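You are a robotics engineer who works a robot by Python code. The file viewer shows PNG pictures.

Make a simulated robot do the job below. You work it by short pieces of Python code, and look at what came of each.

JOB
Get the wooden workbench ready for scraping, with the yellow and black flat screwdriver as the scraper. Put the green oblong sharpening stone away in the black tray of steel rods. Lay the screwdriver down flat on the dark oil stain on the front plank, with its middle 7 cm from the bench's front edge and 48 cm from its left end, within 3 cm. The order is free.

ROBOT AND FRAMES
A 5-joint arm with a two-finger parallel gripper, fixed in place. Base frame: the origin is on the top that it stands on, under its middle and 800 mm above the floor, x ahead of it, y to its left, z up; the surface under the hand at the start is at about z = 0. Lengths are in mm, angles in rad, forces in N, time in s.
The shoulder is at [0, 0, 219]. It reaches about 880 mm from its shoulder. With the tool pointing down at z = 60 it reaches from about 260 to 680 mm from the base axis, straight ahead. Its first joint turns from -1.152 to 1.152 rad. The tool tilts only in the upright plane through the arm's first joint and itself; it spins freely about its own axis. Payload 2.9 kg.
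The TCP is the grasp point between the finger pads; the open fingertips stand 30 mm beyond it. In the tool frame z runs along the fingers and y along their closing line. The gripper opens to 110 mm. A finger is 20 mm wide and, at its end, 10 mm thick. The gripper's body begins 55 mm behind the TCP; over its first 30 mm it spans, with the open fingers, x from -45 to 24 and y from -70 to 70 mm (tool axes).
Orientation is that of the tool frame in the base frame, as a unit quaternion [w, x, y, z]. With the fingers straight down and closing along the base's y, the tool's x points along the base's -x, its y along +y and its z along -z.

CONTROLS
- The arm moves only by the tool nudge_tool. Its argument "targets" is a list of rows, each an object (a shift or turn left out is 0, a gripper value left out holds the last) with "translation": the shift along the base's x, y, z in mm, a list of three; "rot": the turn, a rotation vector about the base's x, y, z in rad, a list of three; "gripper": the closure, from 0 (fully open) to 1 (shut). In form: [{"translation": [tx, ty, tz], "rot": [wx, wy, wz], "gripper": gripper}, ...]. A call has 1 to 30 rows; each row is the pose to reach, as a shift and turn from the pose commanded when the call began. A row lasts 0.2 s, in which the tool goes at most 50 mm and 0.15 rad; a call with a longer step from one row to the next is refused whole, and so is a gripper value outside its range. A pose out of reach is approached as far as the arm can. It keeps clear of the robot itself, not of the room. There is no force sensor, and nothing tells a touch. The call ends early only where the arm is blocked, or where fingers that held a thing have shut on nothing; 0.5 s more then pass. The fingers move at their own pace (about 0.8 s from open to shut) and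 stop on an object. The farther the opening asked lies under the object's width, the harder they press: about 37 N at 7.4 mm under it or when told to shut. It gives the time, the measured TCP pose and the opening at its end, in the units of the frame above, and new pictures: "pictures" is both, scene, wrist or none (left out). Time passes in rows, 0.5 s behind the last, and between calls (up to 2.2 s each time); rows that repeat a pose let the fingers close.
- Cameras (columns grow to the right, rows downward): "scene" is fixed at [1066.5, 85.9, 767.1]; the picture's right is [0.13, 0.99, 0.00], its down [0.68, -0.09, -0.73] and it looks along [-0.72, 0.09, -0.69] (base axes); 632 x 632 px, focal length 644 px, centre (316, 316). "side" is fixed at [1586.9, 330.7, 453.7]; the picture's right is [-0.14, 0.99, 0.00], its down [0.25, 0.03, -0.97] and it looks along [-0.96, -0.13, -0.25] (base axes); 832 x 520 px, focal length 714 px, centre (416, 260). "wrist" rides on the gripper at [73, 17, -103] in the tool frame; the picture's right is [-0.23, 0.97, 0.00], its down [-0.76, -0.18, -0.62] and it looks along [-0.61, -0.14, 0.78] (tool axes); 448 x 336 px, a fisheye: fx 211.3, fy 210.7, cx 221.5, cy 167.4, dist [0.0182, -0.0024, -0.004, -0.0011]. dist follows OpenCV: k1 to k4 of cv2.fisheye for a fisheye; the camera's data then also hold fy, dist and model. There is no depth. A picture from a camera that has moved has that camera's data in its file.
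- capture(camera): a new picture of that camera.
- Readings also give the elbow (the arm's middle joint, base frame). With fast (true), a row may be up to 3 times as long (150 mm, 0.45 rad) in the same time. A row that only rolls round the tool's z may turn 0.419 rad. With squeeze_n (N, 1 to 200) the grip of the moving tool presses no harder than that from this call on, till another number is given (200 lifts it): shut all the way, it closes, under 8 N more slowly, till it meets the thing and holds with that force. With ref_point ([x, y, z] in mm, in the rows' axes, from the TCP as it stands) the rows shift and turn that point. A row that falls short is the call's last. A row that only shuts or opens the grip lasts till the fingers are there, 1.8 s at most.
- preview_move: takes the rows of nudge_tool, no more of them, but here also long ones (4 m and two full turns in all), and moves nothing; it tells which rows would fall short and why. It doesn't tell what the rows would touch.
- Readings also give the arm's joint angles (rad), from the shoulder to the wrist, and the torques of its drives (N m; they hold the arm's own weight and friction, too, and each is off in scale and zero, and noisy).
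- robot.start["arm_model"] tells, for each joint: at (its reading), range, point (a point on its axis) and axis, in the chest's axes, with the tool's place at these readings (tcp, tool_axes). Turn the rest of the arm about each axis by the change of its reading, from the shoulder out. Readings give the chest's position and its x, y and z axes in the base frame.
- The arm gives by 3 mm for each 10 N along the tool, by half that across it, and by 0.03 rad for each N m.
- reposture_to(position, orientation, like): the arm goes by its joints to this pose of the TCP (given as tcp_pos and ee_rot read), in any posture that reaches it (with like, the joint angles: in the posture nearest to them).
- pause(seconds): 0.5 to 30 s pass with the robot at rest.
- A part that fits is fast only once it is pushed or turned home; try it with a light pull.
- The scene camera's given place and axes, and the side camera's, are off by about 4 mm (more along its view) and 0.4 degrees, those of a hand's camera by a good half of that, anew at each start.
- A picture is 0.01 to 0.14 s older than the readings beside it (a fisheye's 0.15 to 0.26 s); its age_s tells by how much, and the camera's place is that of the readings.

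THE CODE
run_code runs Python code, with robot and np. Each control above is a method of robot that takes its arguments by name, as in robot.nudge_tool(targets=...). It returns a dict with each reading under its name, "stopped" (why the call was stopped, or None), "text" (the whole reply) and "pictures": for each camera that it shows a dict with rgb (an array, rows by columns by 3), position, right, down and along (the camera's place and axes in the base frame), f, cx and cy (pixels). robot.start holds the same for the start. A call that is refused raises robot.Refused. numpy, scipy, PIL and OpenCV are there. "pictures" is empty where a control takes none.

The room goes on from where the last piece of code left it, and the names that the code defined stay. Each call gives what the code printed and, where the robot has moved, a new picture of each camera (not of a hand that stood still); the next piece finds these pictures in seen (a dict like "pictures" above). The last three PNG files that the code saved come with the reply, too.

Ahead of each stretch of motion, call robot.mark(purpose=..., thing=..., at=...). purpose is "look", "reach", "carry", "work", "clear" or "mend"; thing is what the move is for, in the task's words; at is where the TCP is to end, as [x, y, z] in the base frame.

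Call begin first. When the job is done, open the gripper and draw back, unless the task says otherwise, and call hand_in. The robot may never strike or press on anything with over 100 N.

Request:
begin()

```text
The code runs in /workdir/runs/start0.
time_s: 0.0
tcp_pos: [402.9, -36.0, 289.1]
ee_rot: [0.0, 0.0, 1.0, 0.0]
opening: 109.8
joint angles: [0.091, 0.119, 0.0, 1.723, 0.0, 1.3, -0.091]
joint torques: [-0.47, -7.91, -1.01, -5.32, 0.1, -0.17, -0.05]
elbow: [68.2, -5.5, 552.3]
chest position: [-0.2, 0.0, 218.7]
chest axes: [[1.0, 0.0, 0.0], [0.0, 1.0, 0.0], [0.0, 0.0, 1.0]]
at 0 s; pictures: scene, wrist, side
```

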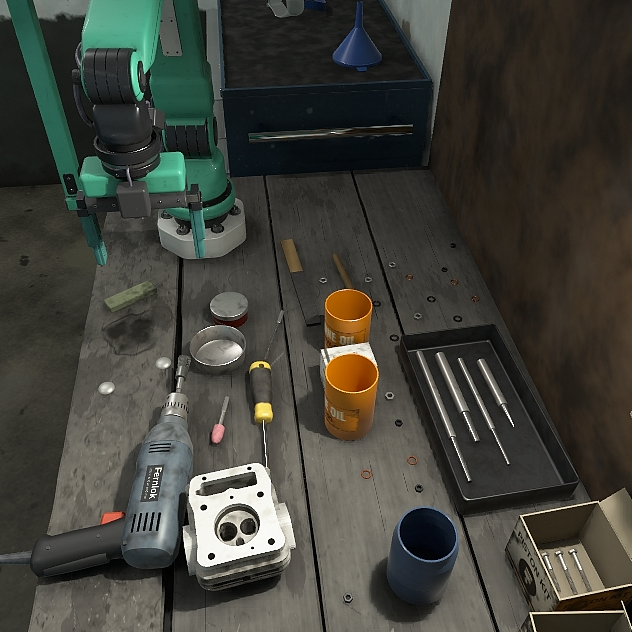

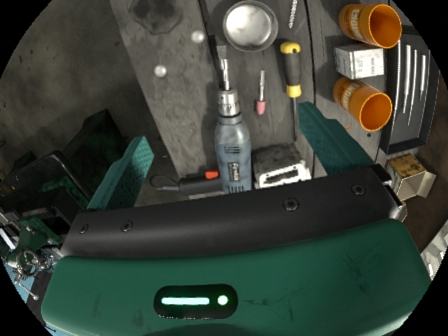

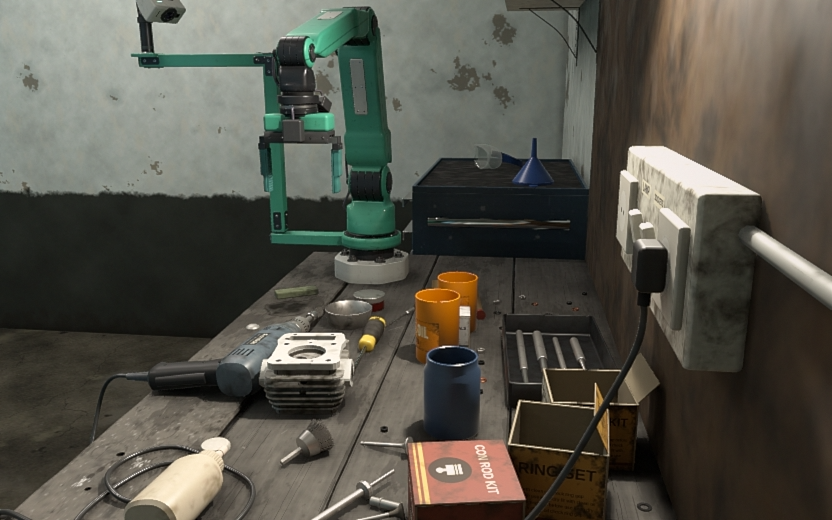

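```python
from PIL import Image
import cv2
print(robot.start.keys())
print(robot.start['text'])
print(robot.start['arm_model'])
P=robot.start['pictures']
for k,v in P.items():
    print(k,{a:b for a,b in v.items() if a!='rgb'})
def crop(p,box,s,name):
    im=Image.fromarray(np.asarray(p['rgb']).astype(np.uint8)).crop(box)
    im=im.resize((im.width*s,im.height*s),Image.BICUBIC); im.save(name)
crop(P['scene'],(50,160,330,500),4,'a.png')
crop(P['side'],(160,220,460,420),4,'b.png')
crop(P['wrist'],(80,0,448,220),3,'c.png')
```

```text
dict_keys(['stopped', 'text', 'time_s', 'tcp_pos', 'ee_rot', 'opening', 'joint angles', 'joint torques', 'elbow', 'chest position', 'chest axes', 'pictures', 'arm_model'])
time_s: 0.0
tcp_pos: [402.9, -36.0, 289.1]
ee_rot: [0.0, 0.0, 1.0, 0.0]
opening: 109.8
joint angles: [0.091, 0.119, 0.0, 1.723, 0.0, 1.3, -0.091]
joint torques: [-0.47, -7.91, -1.01, -5.32, 0.1, -0.17, -0.05]
elbow: [68.2, -5.5, 552.3]
chest position: [-0.2, 0.0, 218.7]
chest axes: [[1.0, 0.0, 0.0], [0.0, 1.0, 0.0], [0.0, 0.0, 1.0]]
{'at': [0.09023, 0.11938, 0.0, 1.72212, 0.0, 1.30027, -0.09023], 'range': [[-1.11701, 1.11701], [-1.46608, 2.05949], [0.0, 0.0], [0.03491, 2.56563], [0.0, 0.0], [-1.8675, 2.16421], [-3.00197, 3.00197]], 'point': [[0.0, 0.0, -119.0], [0.0, 0.0, 0.0], [12.1, -1.1, 101.3], [69.1, -6.3, 334.1], [181.2, -16.4, 333.1], [403.1, -36.5, 271.3], [403.1, -36.5, 205.3]], 'axis': [[0.0, 0.0, -1.0], [0.0901, 0.9959, 0.0], [0.0, 0.0, 0.0], [0.0901, 0.9959, 0.0], [0.0, 0.0, 0.0], [0.0901, 0.9959, 0.0], [0.0, 0.0, -1.0]], 'slides': [False, False, False, False, False, False, False], 'tcp': [403.1, -36.5, 70.3], 'tool_axes': [[-1.0, 0.0, 0.0], [0.0, 1.0, 0.0], [0.0, 0.0, -1.0]]}
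scene {'position': array([1066.5,   85.9,  767.1]), 'right': array([0.1265, 0.992 , 0.    ]), 'down': array([ 0.682 , -0.087 , -0.7261]), 'along': array([-0.7203,  0.0919, -0.6876]), 'f': 644.1, 'cx': 316.0, 'cy': 316.0, 'age_s': 0.065}
wrist {'position': array([329.5, -19.4, 392.1]), 'right': array([ 2.271e-01,  9.739e-01, -4.000e-04]), 'down': array([ 0.7611, -0.1773,  0.6239]), 'along': array([ 0.6075, -0.142 , -0.7816]), 'f': 211.3, 'cx': 221.5, 'cy': 167.4, 'fy': 210.7, 'dist': array([ 0.0182, -0.0024, -0.004 , -0.0011]), 'model': 'fisheye', 'age_s': 0.172}
side {'position': array([1586.9,  330.7,  453.7]), 'right': array([-0.1368,  0.9906,  0.    ]), 'down': array([ 0.2502,  0.0346, -0.9676]), 'along': array([-0.9585, -0.1324, -0.2526]), 'f': 714.3, 'cx': 416.0, 'cy': 260.0, 'age_s': 0.039}
at 0 s; pictures: a.png, b.png, c.png
```

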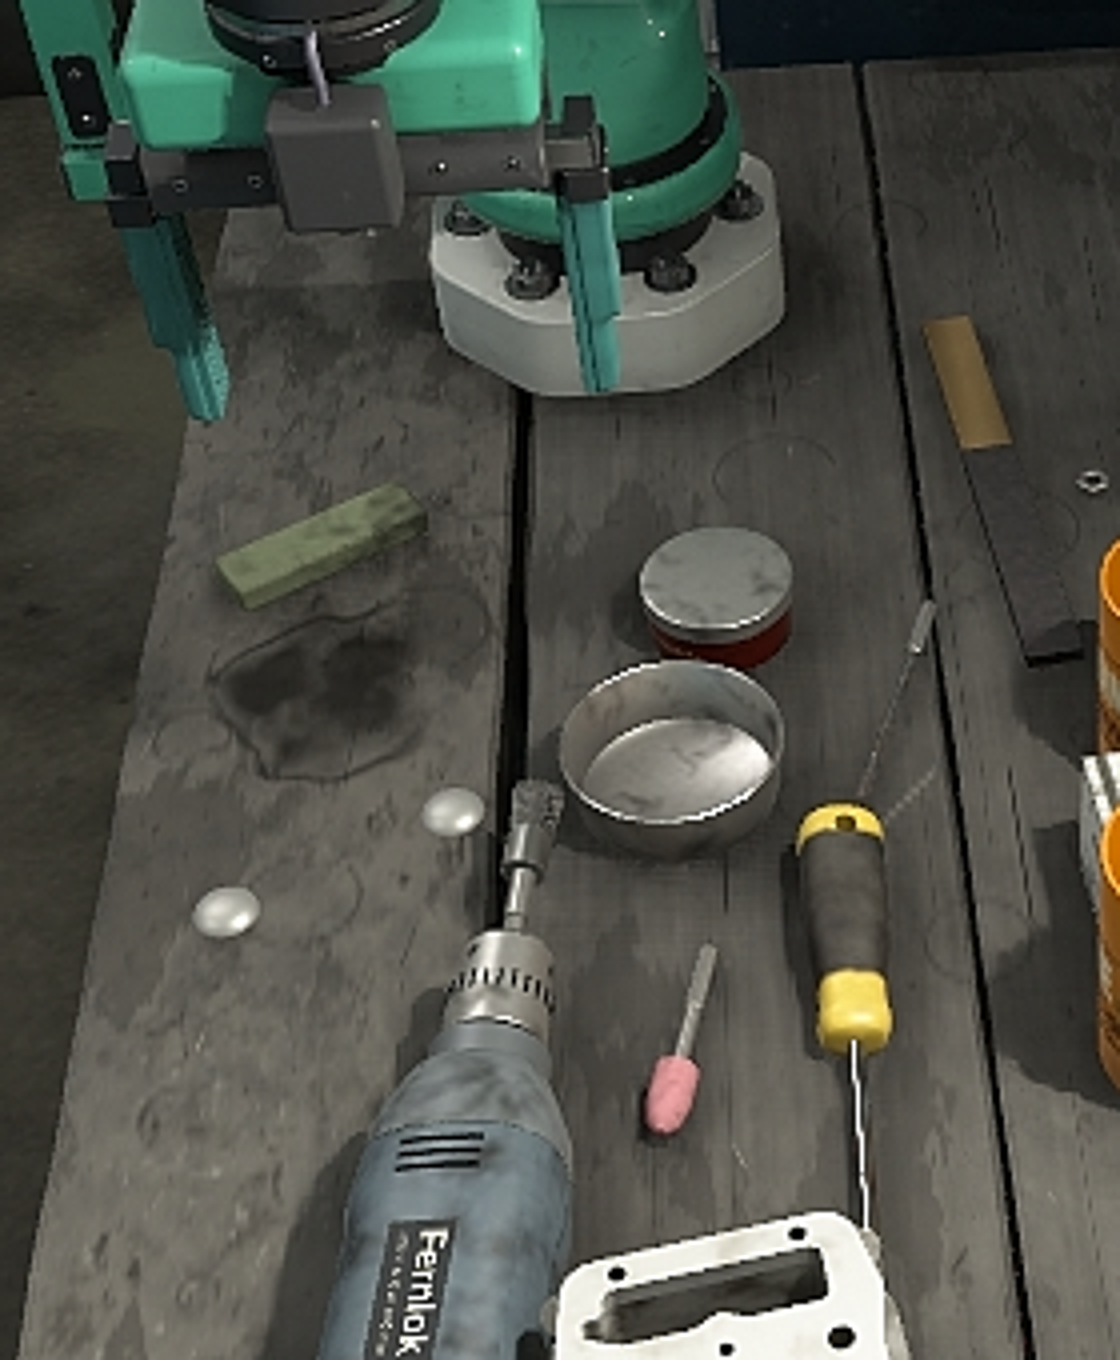

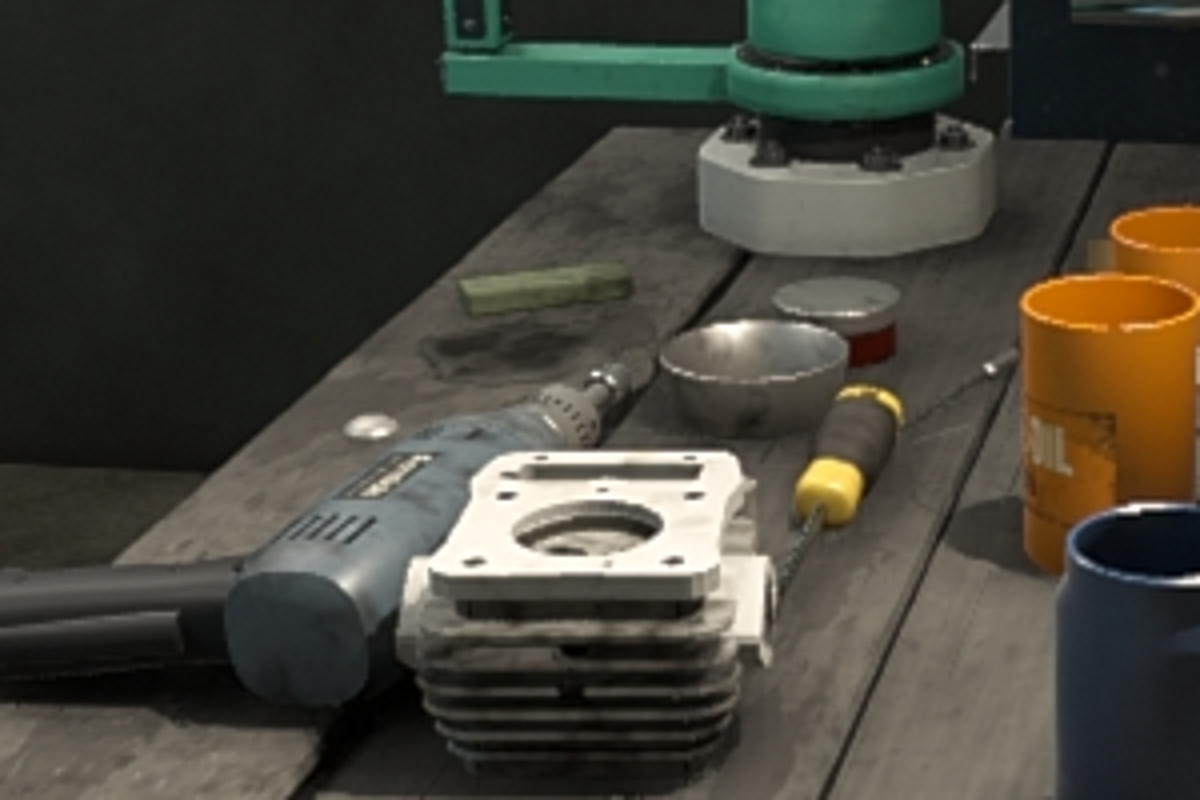

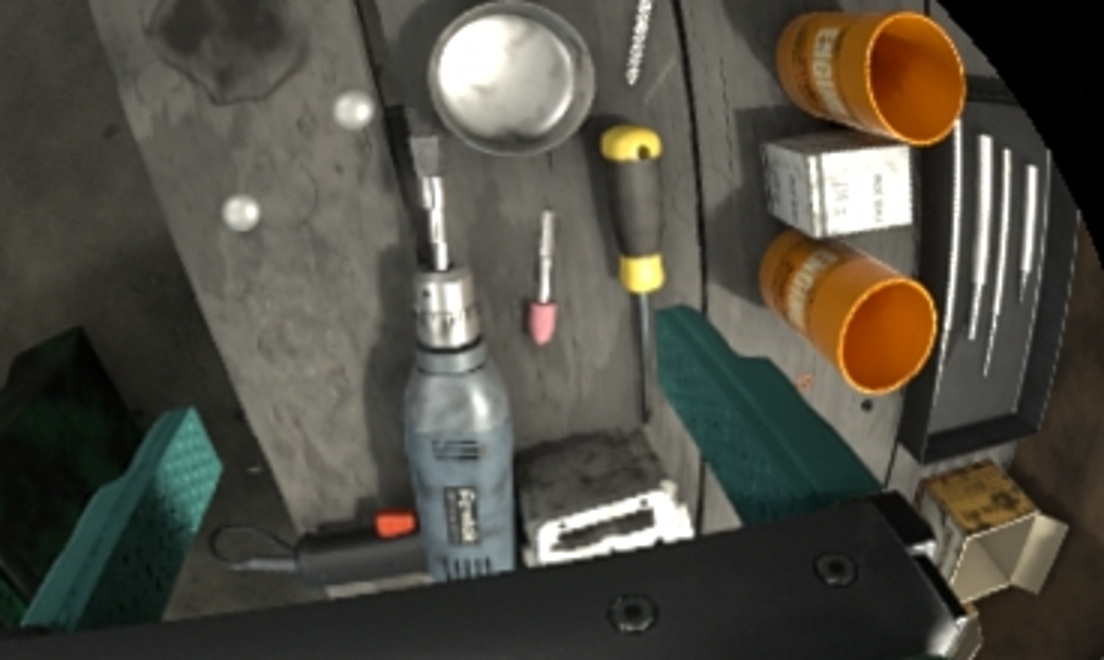

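```python
def ray(p,u,v):
    if p.get('model')=='fisheye':
        K=np.array([[p['f'],0,p['cx']],[0,p['fy'],p['cy']],[0,0,1.]])
        q=cv2.fisheye.undistortPoints(np.array([[[u,v]]],float),K,np.array(p['dist'],float))[0,0]
        x,y=q
    else:
        x=(u-p['cx'])/p['f']; y=(v-p['cy'])/p['f']
    d=np.array(p['along'])+x*np.array(p['right'])+y*np.array(p['down'])
    return np.array(p['position'],float),d/np.linalg.norm(d)
def onz(p,u,v,z=0):
    o,d=ray(p,u,v); return o+d*(z-o[2])/d[2]
def proj(p,X):
    X=np.atleast_2d(np.array(X,float))-p['position']
    x=X@p['right'];y=X@p['down'];z=X@p['along']
    if p.get('model')=='fisheye':
        r=np.hypot(x,y); th=np.arctan2(r,z); k=p['dist']
        td=th*(1+k[0]*th**2+k[1]*th**4+k[2]*th**6+k[3]*th**8)
        s=td/np.maximum(r,1e-9)
        return np.stack([p['cx']+p['f']*x*s,p['cy']+p['fy']*y*s],-1)
    return np.stack([p['cx']+p['f']*x/z,p['cy']+p['f']*y/z],-1)
def tri(*obs):
    A=np.zeros((3,3));b=np.zeros(3);R=[]
    for p,u,v in obs:
        o,d=ray(p,u,v);M=np.eye(3)-np.outer(d,d);A+=M;b+=M@o;R.append((o,M))
    X=np.linalg.solve(A,b)
    return X.round(1),[round(float(np.linalg.norm(M@(X-o))),1) for o,M in R]
def ortho(p,x0,x1,y0,y1,s,z=0,name=None,grid=50,gain=1.0):
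    # columns: y increasing right ; rows: x increasing downward
    ys=np.arange(y0,y1,1/s);xs=np.arange(x0,x1,1/s)
    Y,X=np.meshgrid(ys,xs)
    uv=proj(p,np.stack([X.ravel(),Y.ravel(),np.full(X.size,z)],-1)).reshape(X.shape+(2,)).astype(np.float32)
    im=cv2.remap(np.asarray(p['rgb']).astype(np.uint8),uv[...,0],uv[...,1],cv2.INTER_CUBIC)
    im=np.clip(im*gain,0,255).astype(np.uint8)
    if grid:
        ov=im.copy()
        for x in range(int(np.ceil(x0/grid))*grid,int(x1),grid):
            cv2.line(ov,(0,int((x-x0)*s)),(im.shape[1],int((x-x0)*s)),(0,255,255),1)
        for y in range(int(np.ceil(y0/grid))*grid,int(y1),grid):
            cv2.line(ov,(int((y-y0)*s),0),(int((y-y0)*s),im.shape[0]),(0,255,255),1)
        im=cv2.addWeighted(im,0.75,ov,0.25,0)
        for x in range(int(np.ceil(x0/grid))*grid,int(x1),grid):
            cv2.putText(im,str(x),(2,int((x-x0)*s)-2),0,0.45,(255,255,0),1)
        for y in range(int(np.ceil(y0/grid))*grid,int(y1),grid):
            cv2.putText(im,str(y),(int((y-y0)*s)+2,12),0,0.45,(255,255,0),1)
    if name: Image.fromarray(im).save(name)
    return im
ortho(P['scene'],-300,750,-300,550,1.1,0,'a.png',gain=1.3)
ortho(P['side'],-300,750,-300,550,1.1,0,'b.png',gain=1.3)
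ortho(P['wrist'],200,750,-300,550,1.3,0,'c.png');
```

```text
at 0 s; pictures: a.png, b.png, c.png
```

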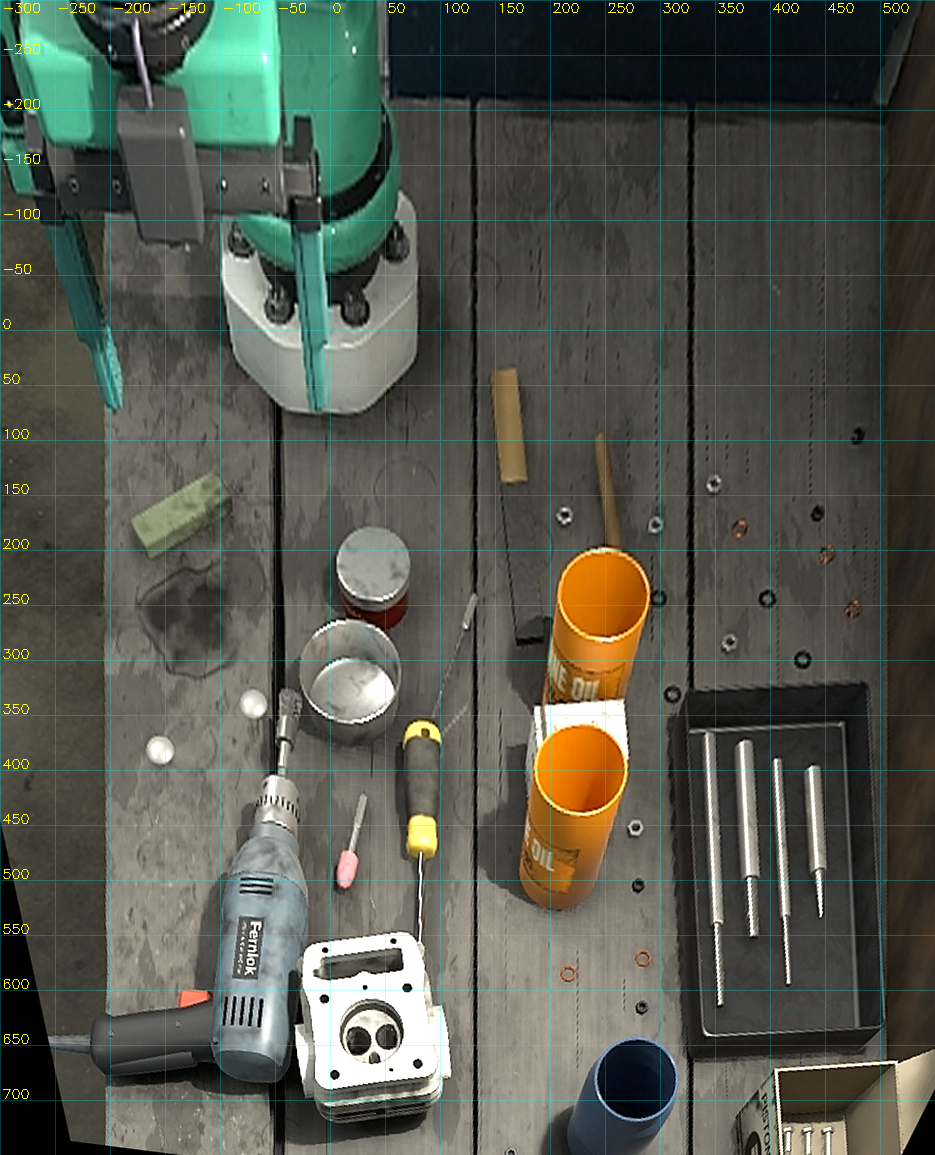

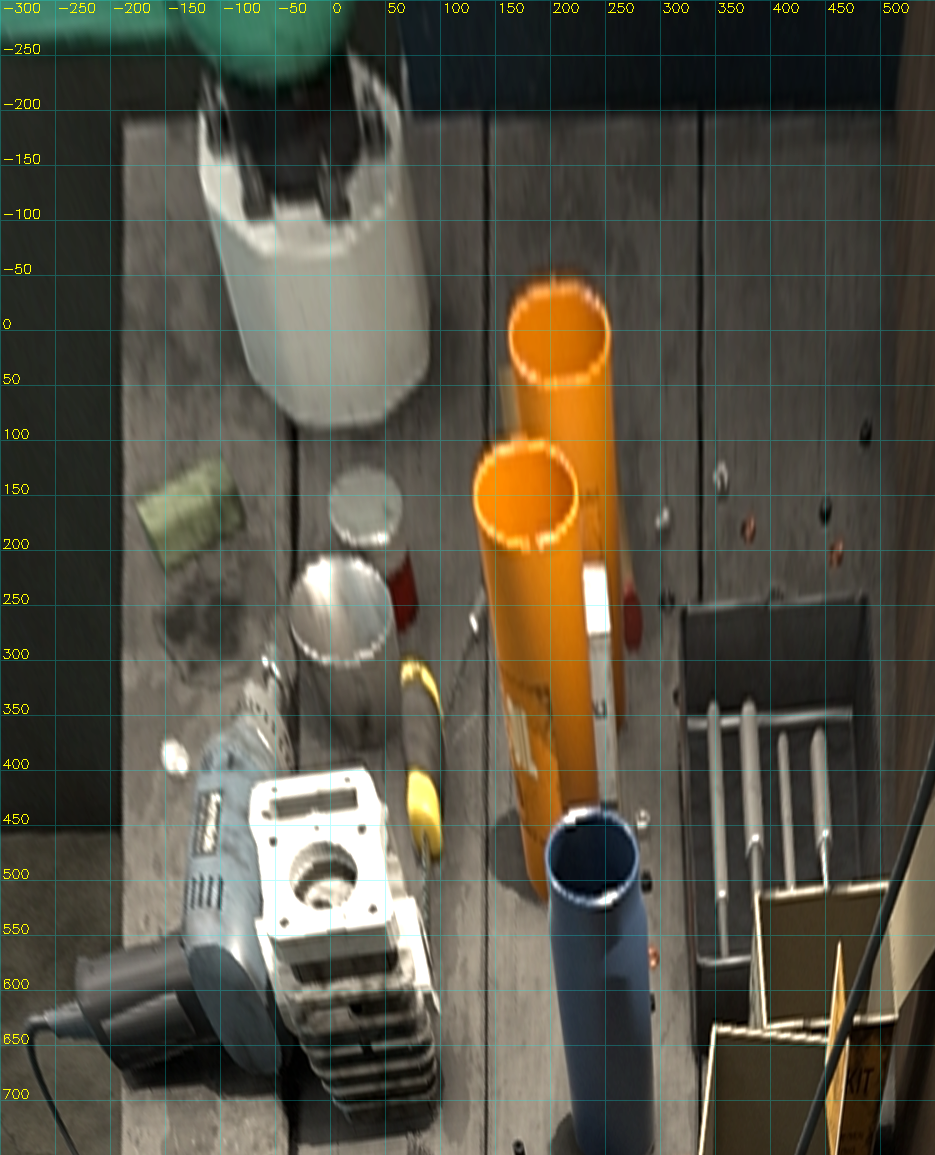

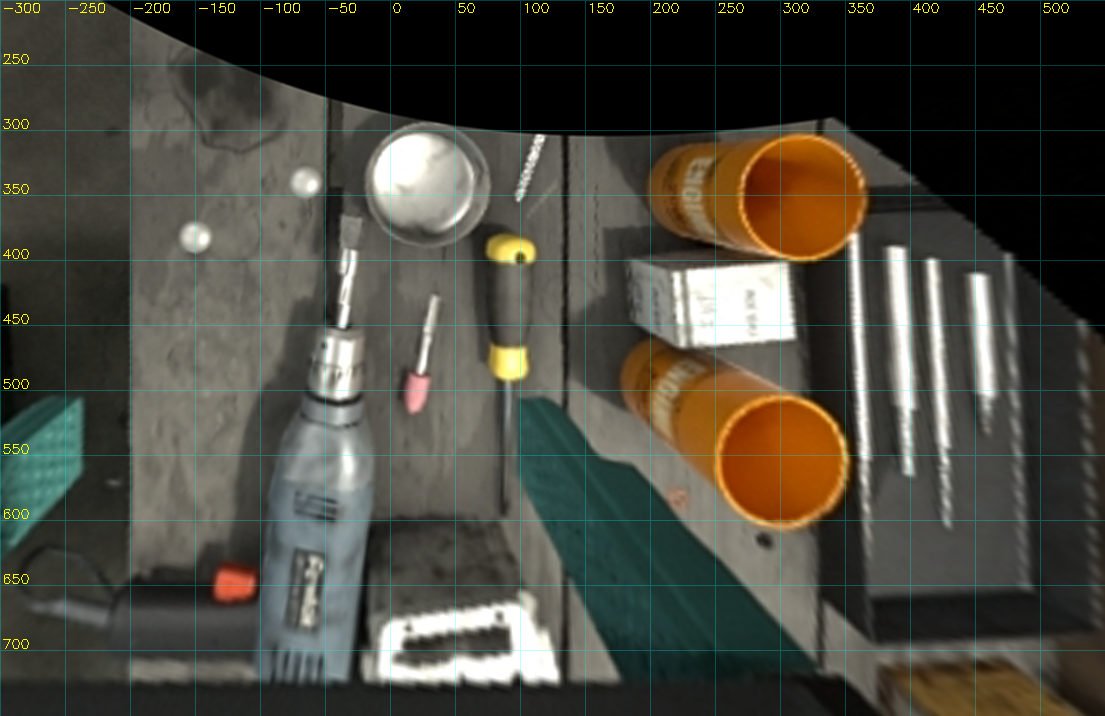

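```python
def avg(cam,n=8):
    ps=[robot.capture(camera=cam)['pictures'][cam] for _ in range(n)]
    p=dict(ps[-1]); p['rgb']=np.mean([q['rgb'].astype(float) for q in ps],0)
    return p
r=robot.capture(camera='scene'); print(r['text'])
print(np.abs(r['pictures']['scene']['rgb'].astype(float)-P['scene']['rgb']).mean())
def crop(p,box,s,name,gamma=1.0,tick=10):
    a=np.asarray(p['rgb']).astype(float)
    a=(255*(a/255)**gamma).astype(np.uint8)
    im=Image.fromarray(a).crop(box)
    im=np.array(im.resize((im.width*s,im.height*s),Image.BICUBIC))
    for u in range(-(-box[0]//tick)*tick,box[2],tick):
        x=int((u-box[0]+.5)*s); cv2.line(im,(x,0),(x,8),(0,255,255),1); cv2.putText(im,str(u),(x-12,20),0,0.38,(255,255,0),1)
    for v in range(-(-box[1]//tick)*tick,box[3],tick):
        y=int((v-box[1]+.5)*s); cv2.line(im,(0,y),(8,y),(0,255,255),1); cv2.putText(im,str(v),(10,y+4),0,0.38,(255,255,0),1)
    Image.fromarray(im).save(name); return im
crop(P['scene'],(390,310,600,530),5,'a.png',0.7)
crop(P['side'],(480,290,680,440),6,'b.png',0.7)
crop(P['scene'],(90,270,180,365),12,'c.png',0.8);
```

```text
taken
0.7936294931367837
at 0 s; pictures: a.png, b.png, c.png
```

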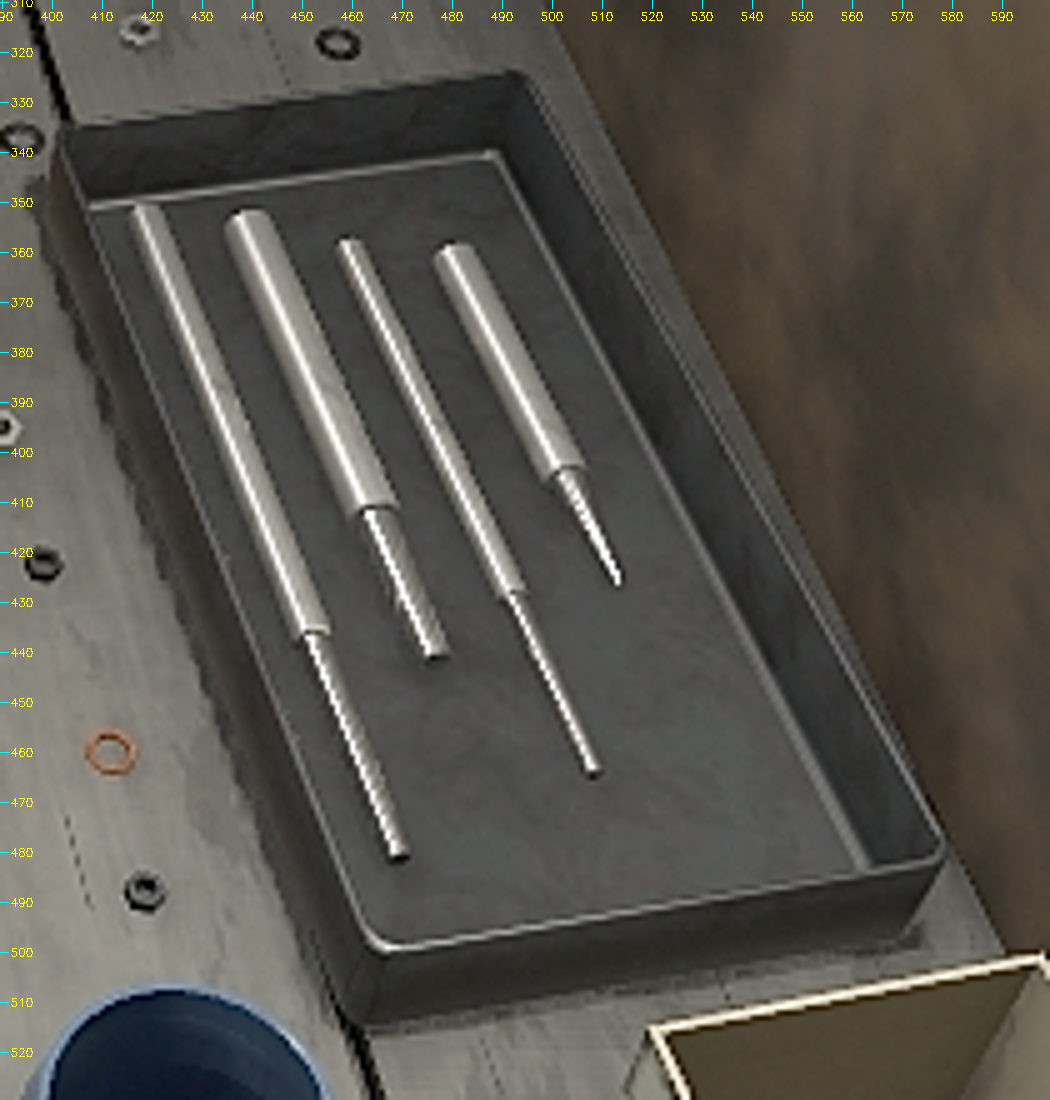

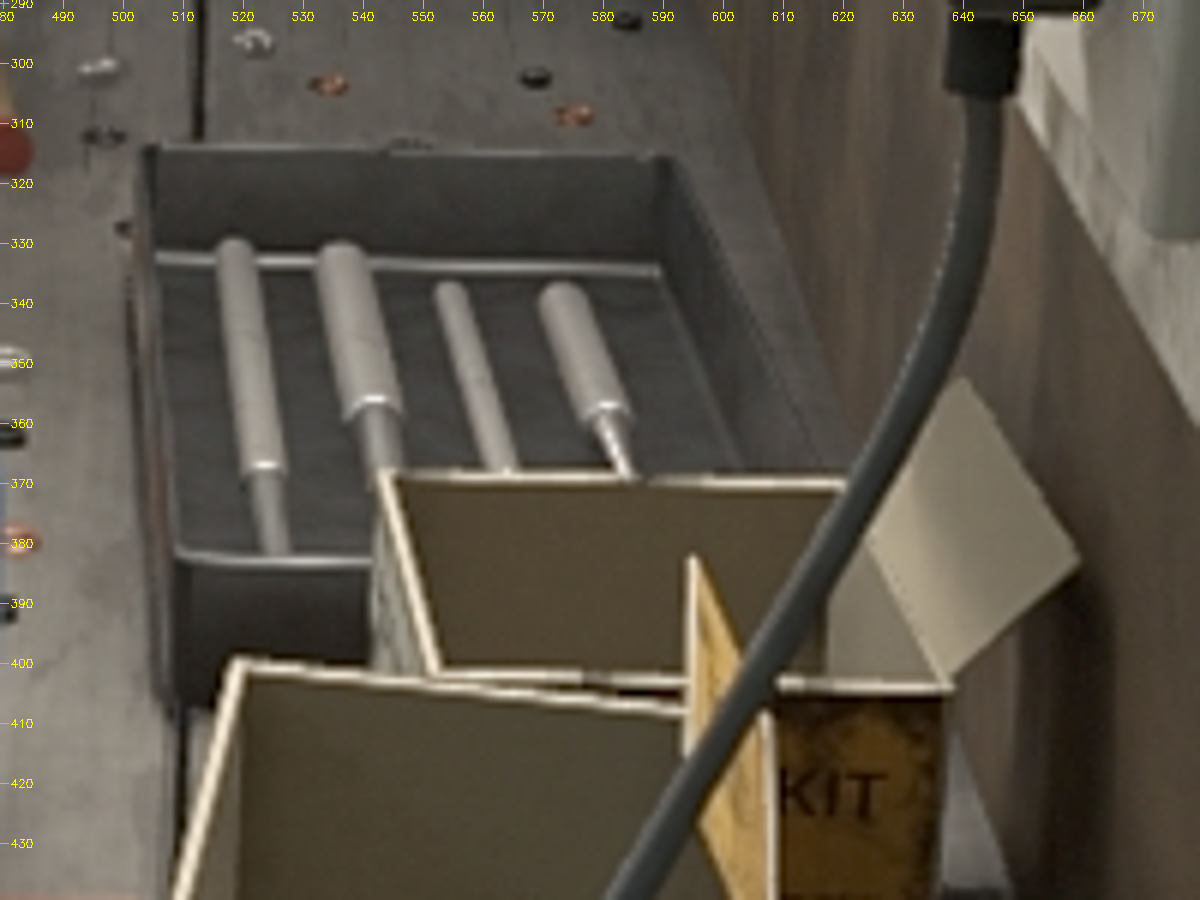

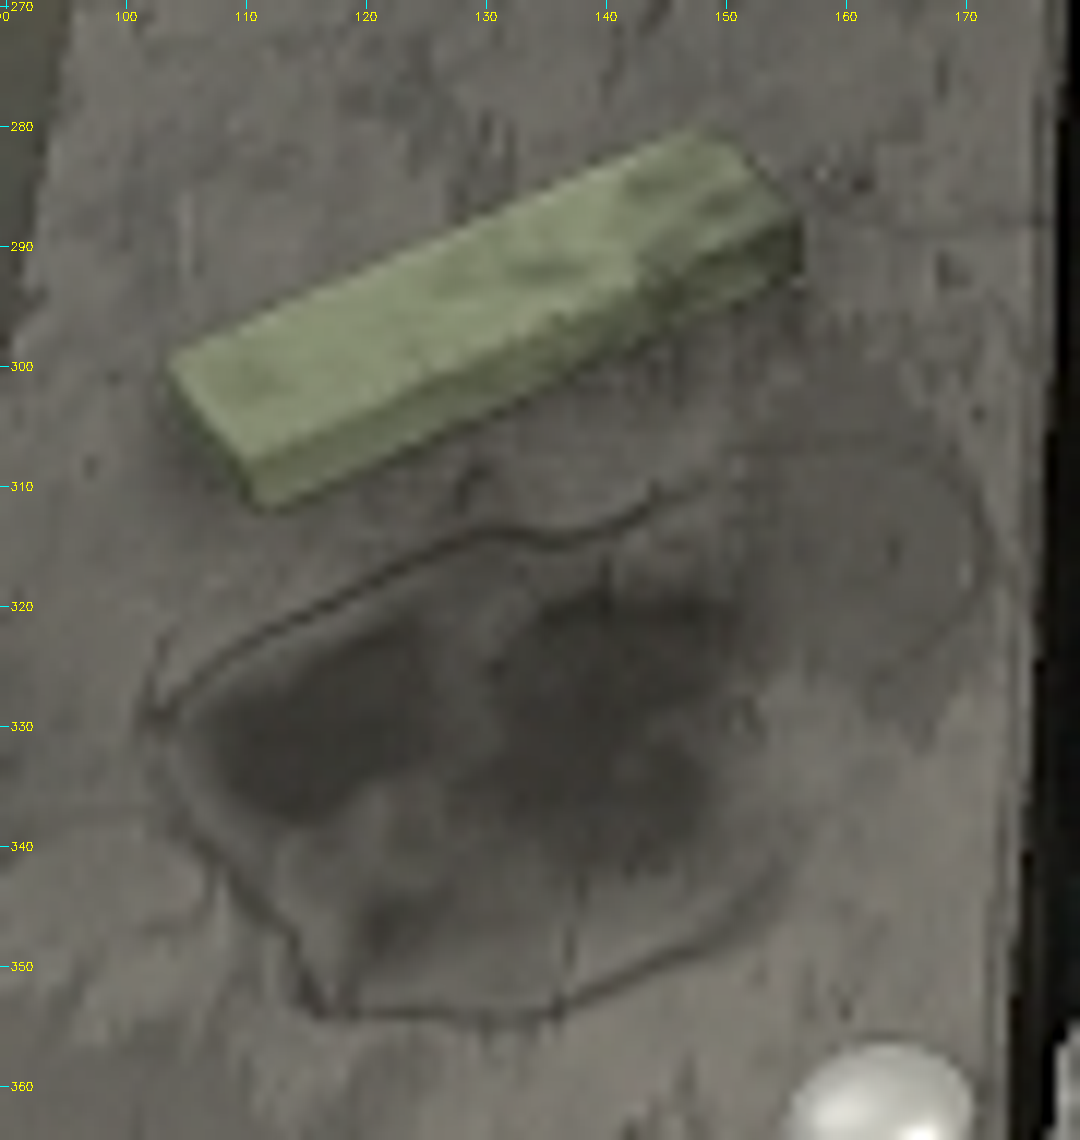

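```python
crop(P['wrist'],(100,0,320,160),6,'a.png',0.9)
crop(P['wrist'],(290,0,448,210),6,'b.png',0.8)
crop(P['side'],(230,240,420,380),7,'c.png',0.8);
```

```text
at 0 s; pictures: a.png, b.png, c.png
```

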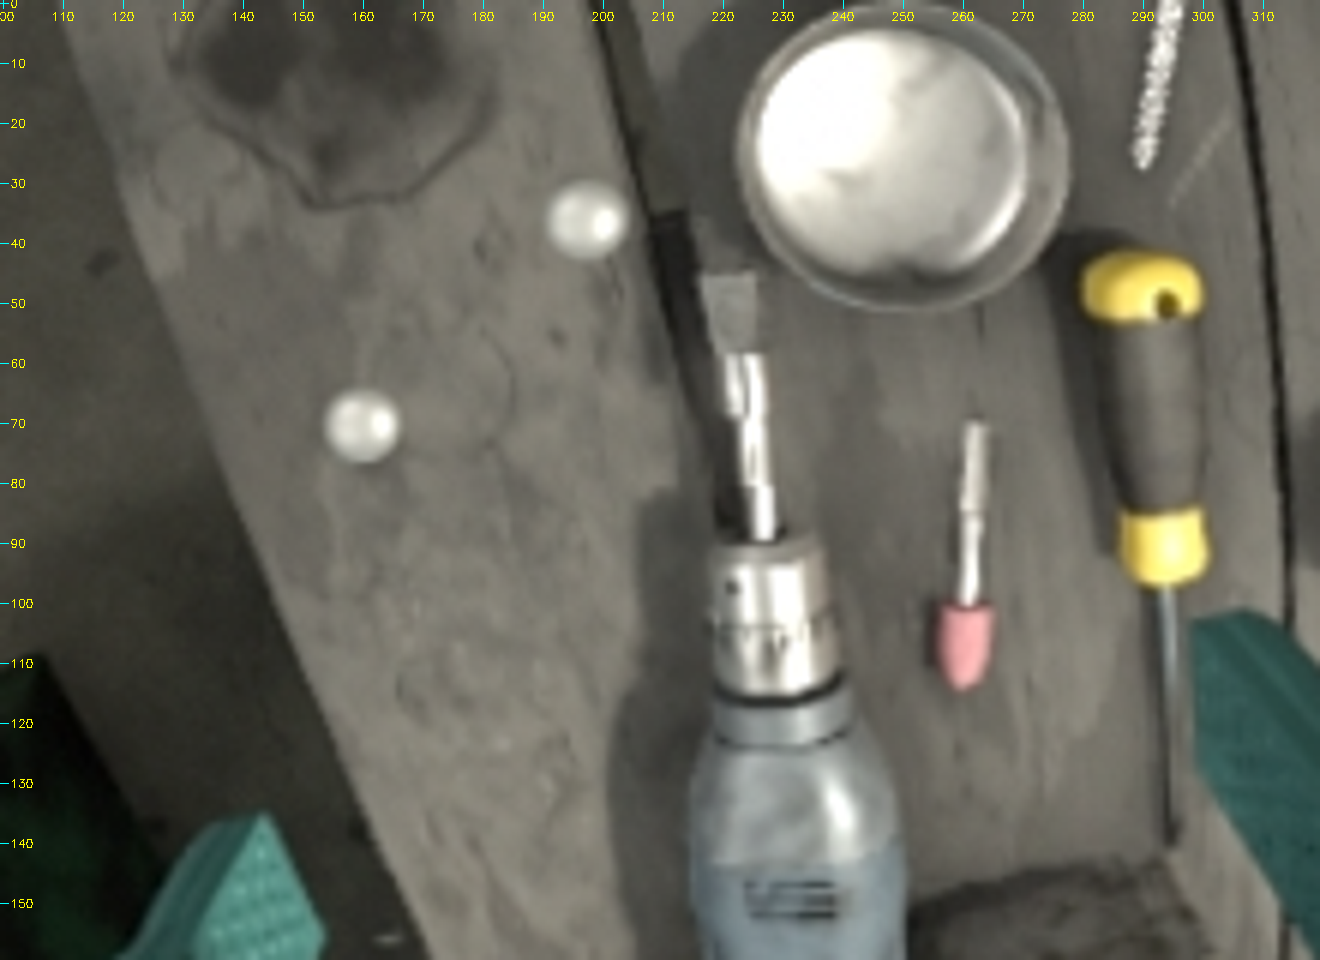

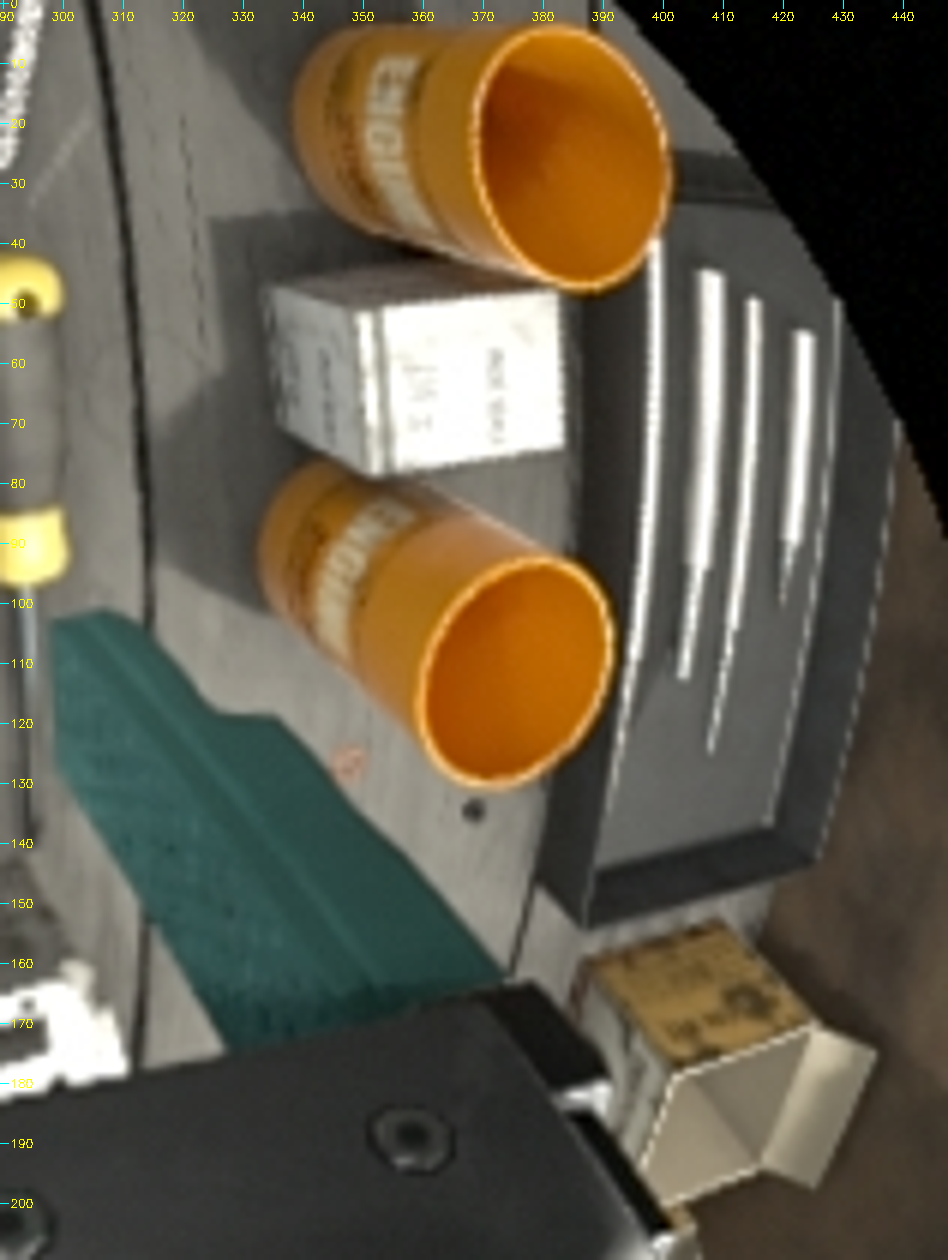

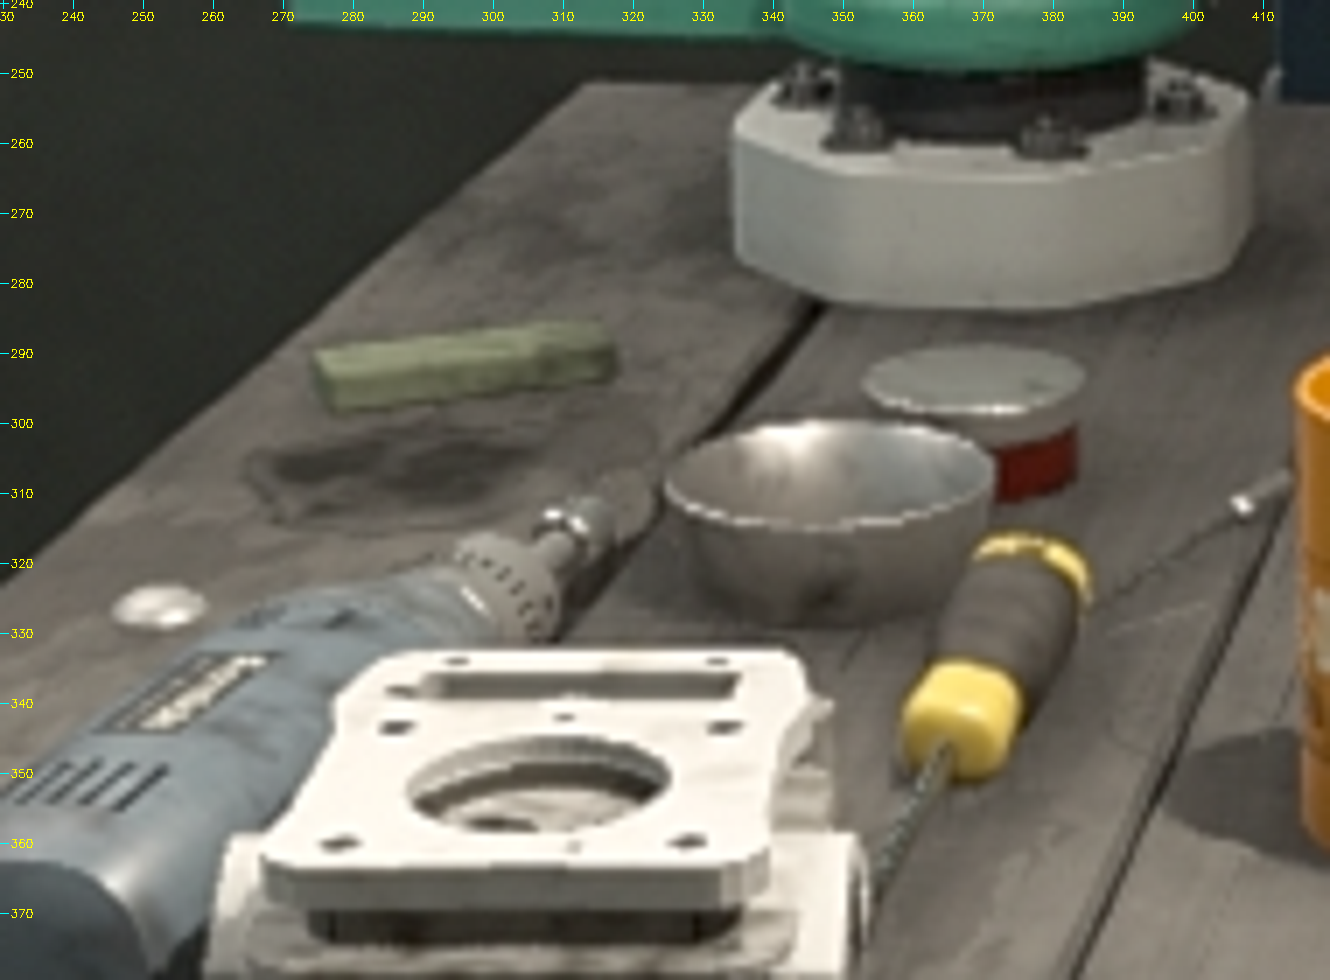

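```python
crop(P['scene'],(60,140,260,280),6,'d.png',0.8)
crop(P['side'],(240,40,420,210),6,'e.png',0.8)
crop(P['scene'],(90,340,300,480),6,'f.png',0.8);
```

```text
at 0 s; pictures: d.png, e.png, f.png
```

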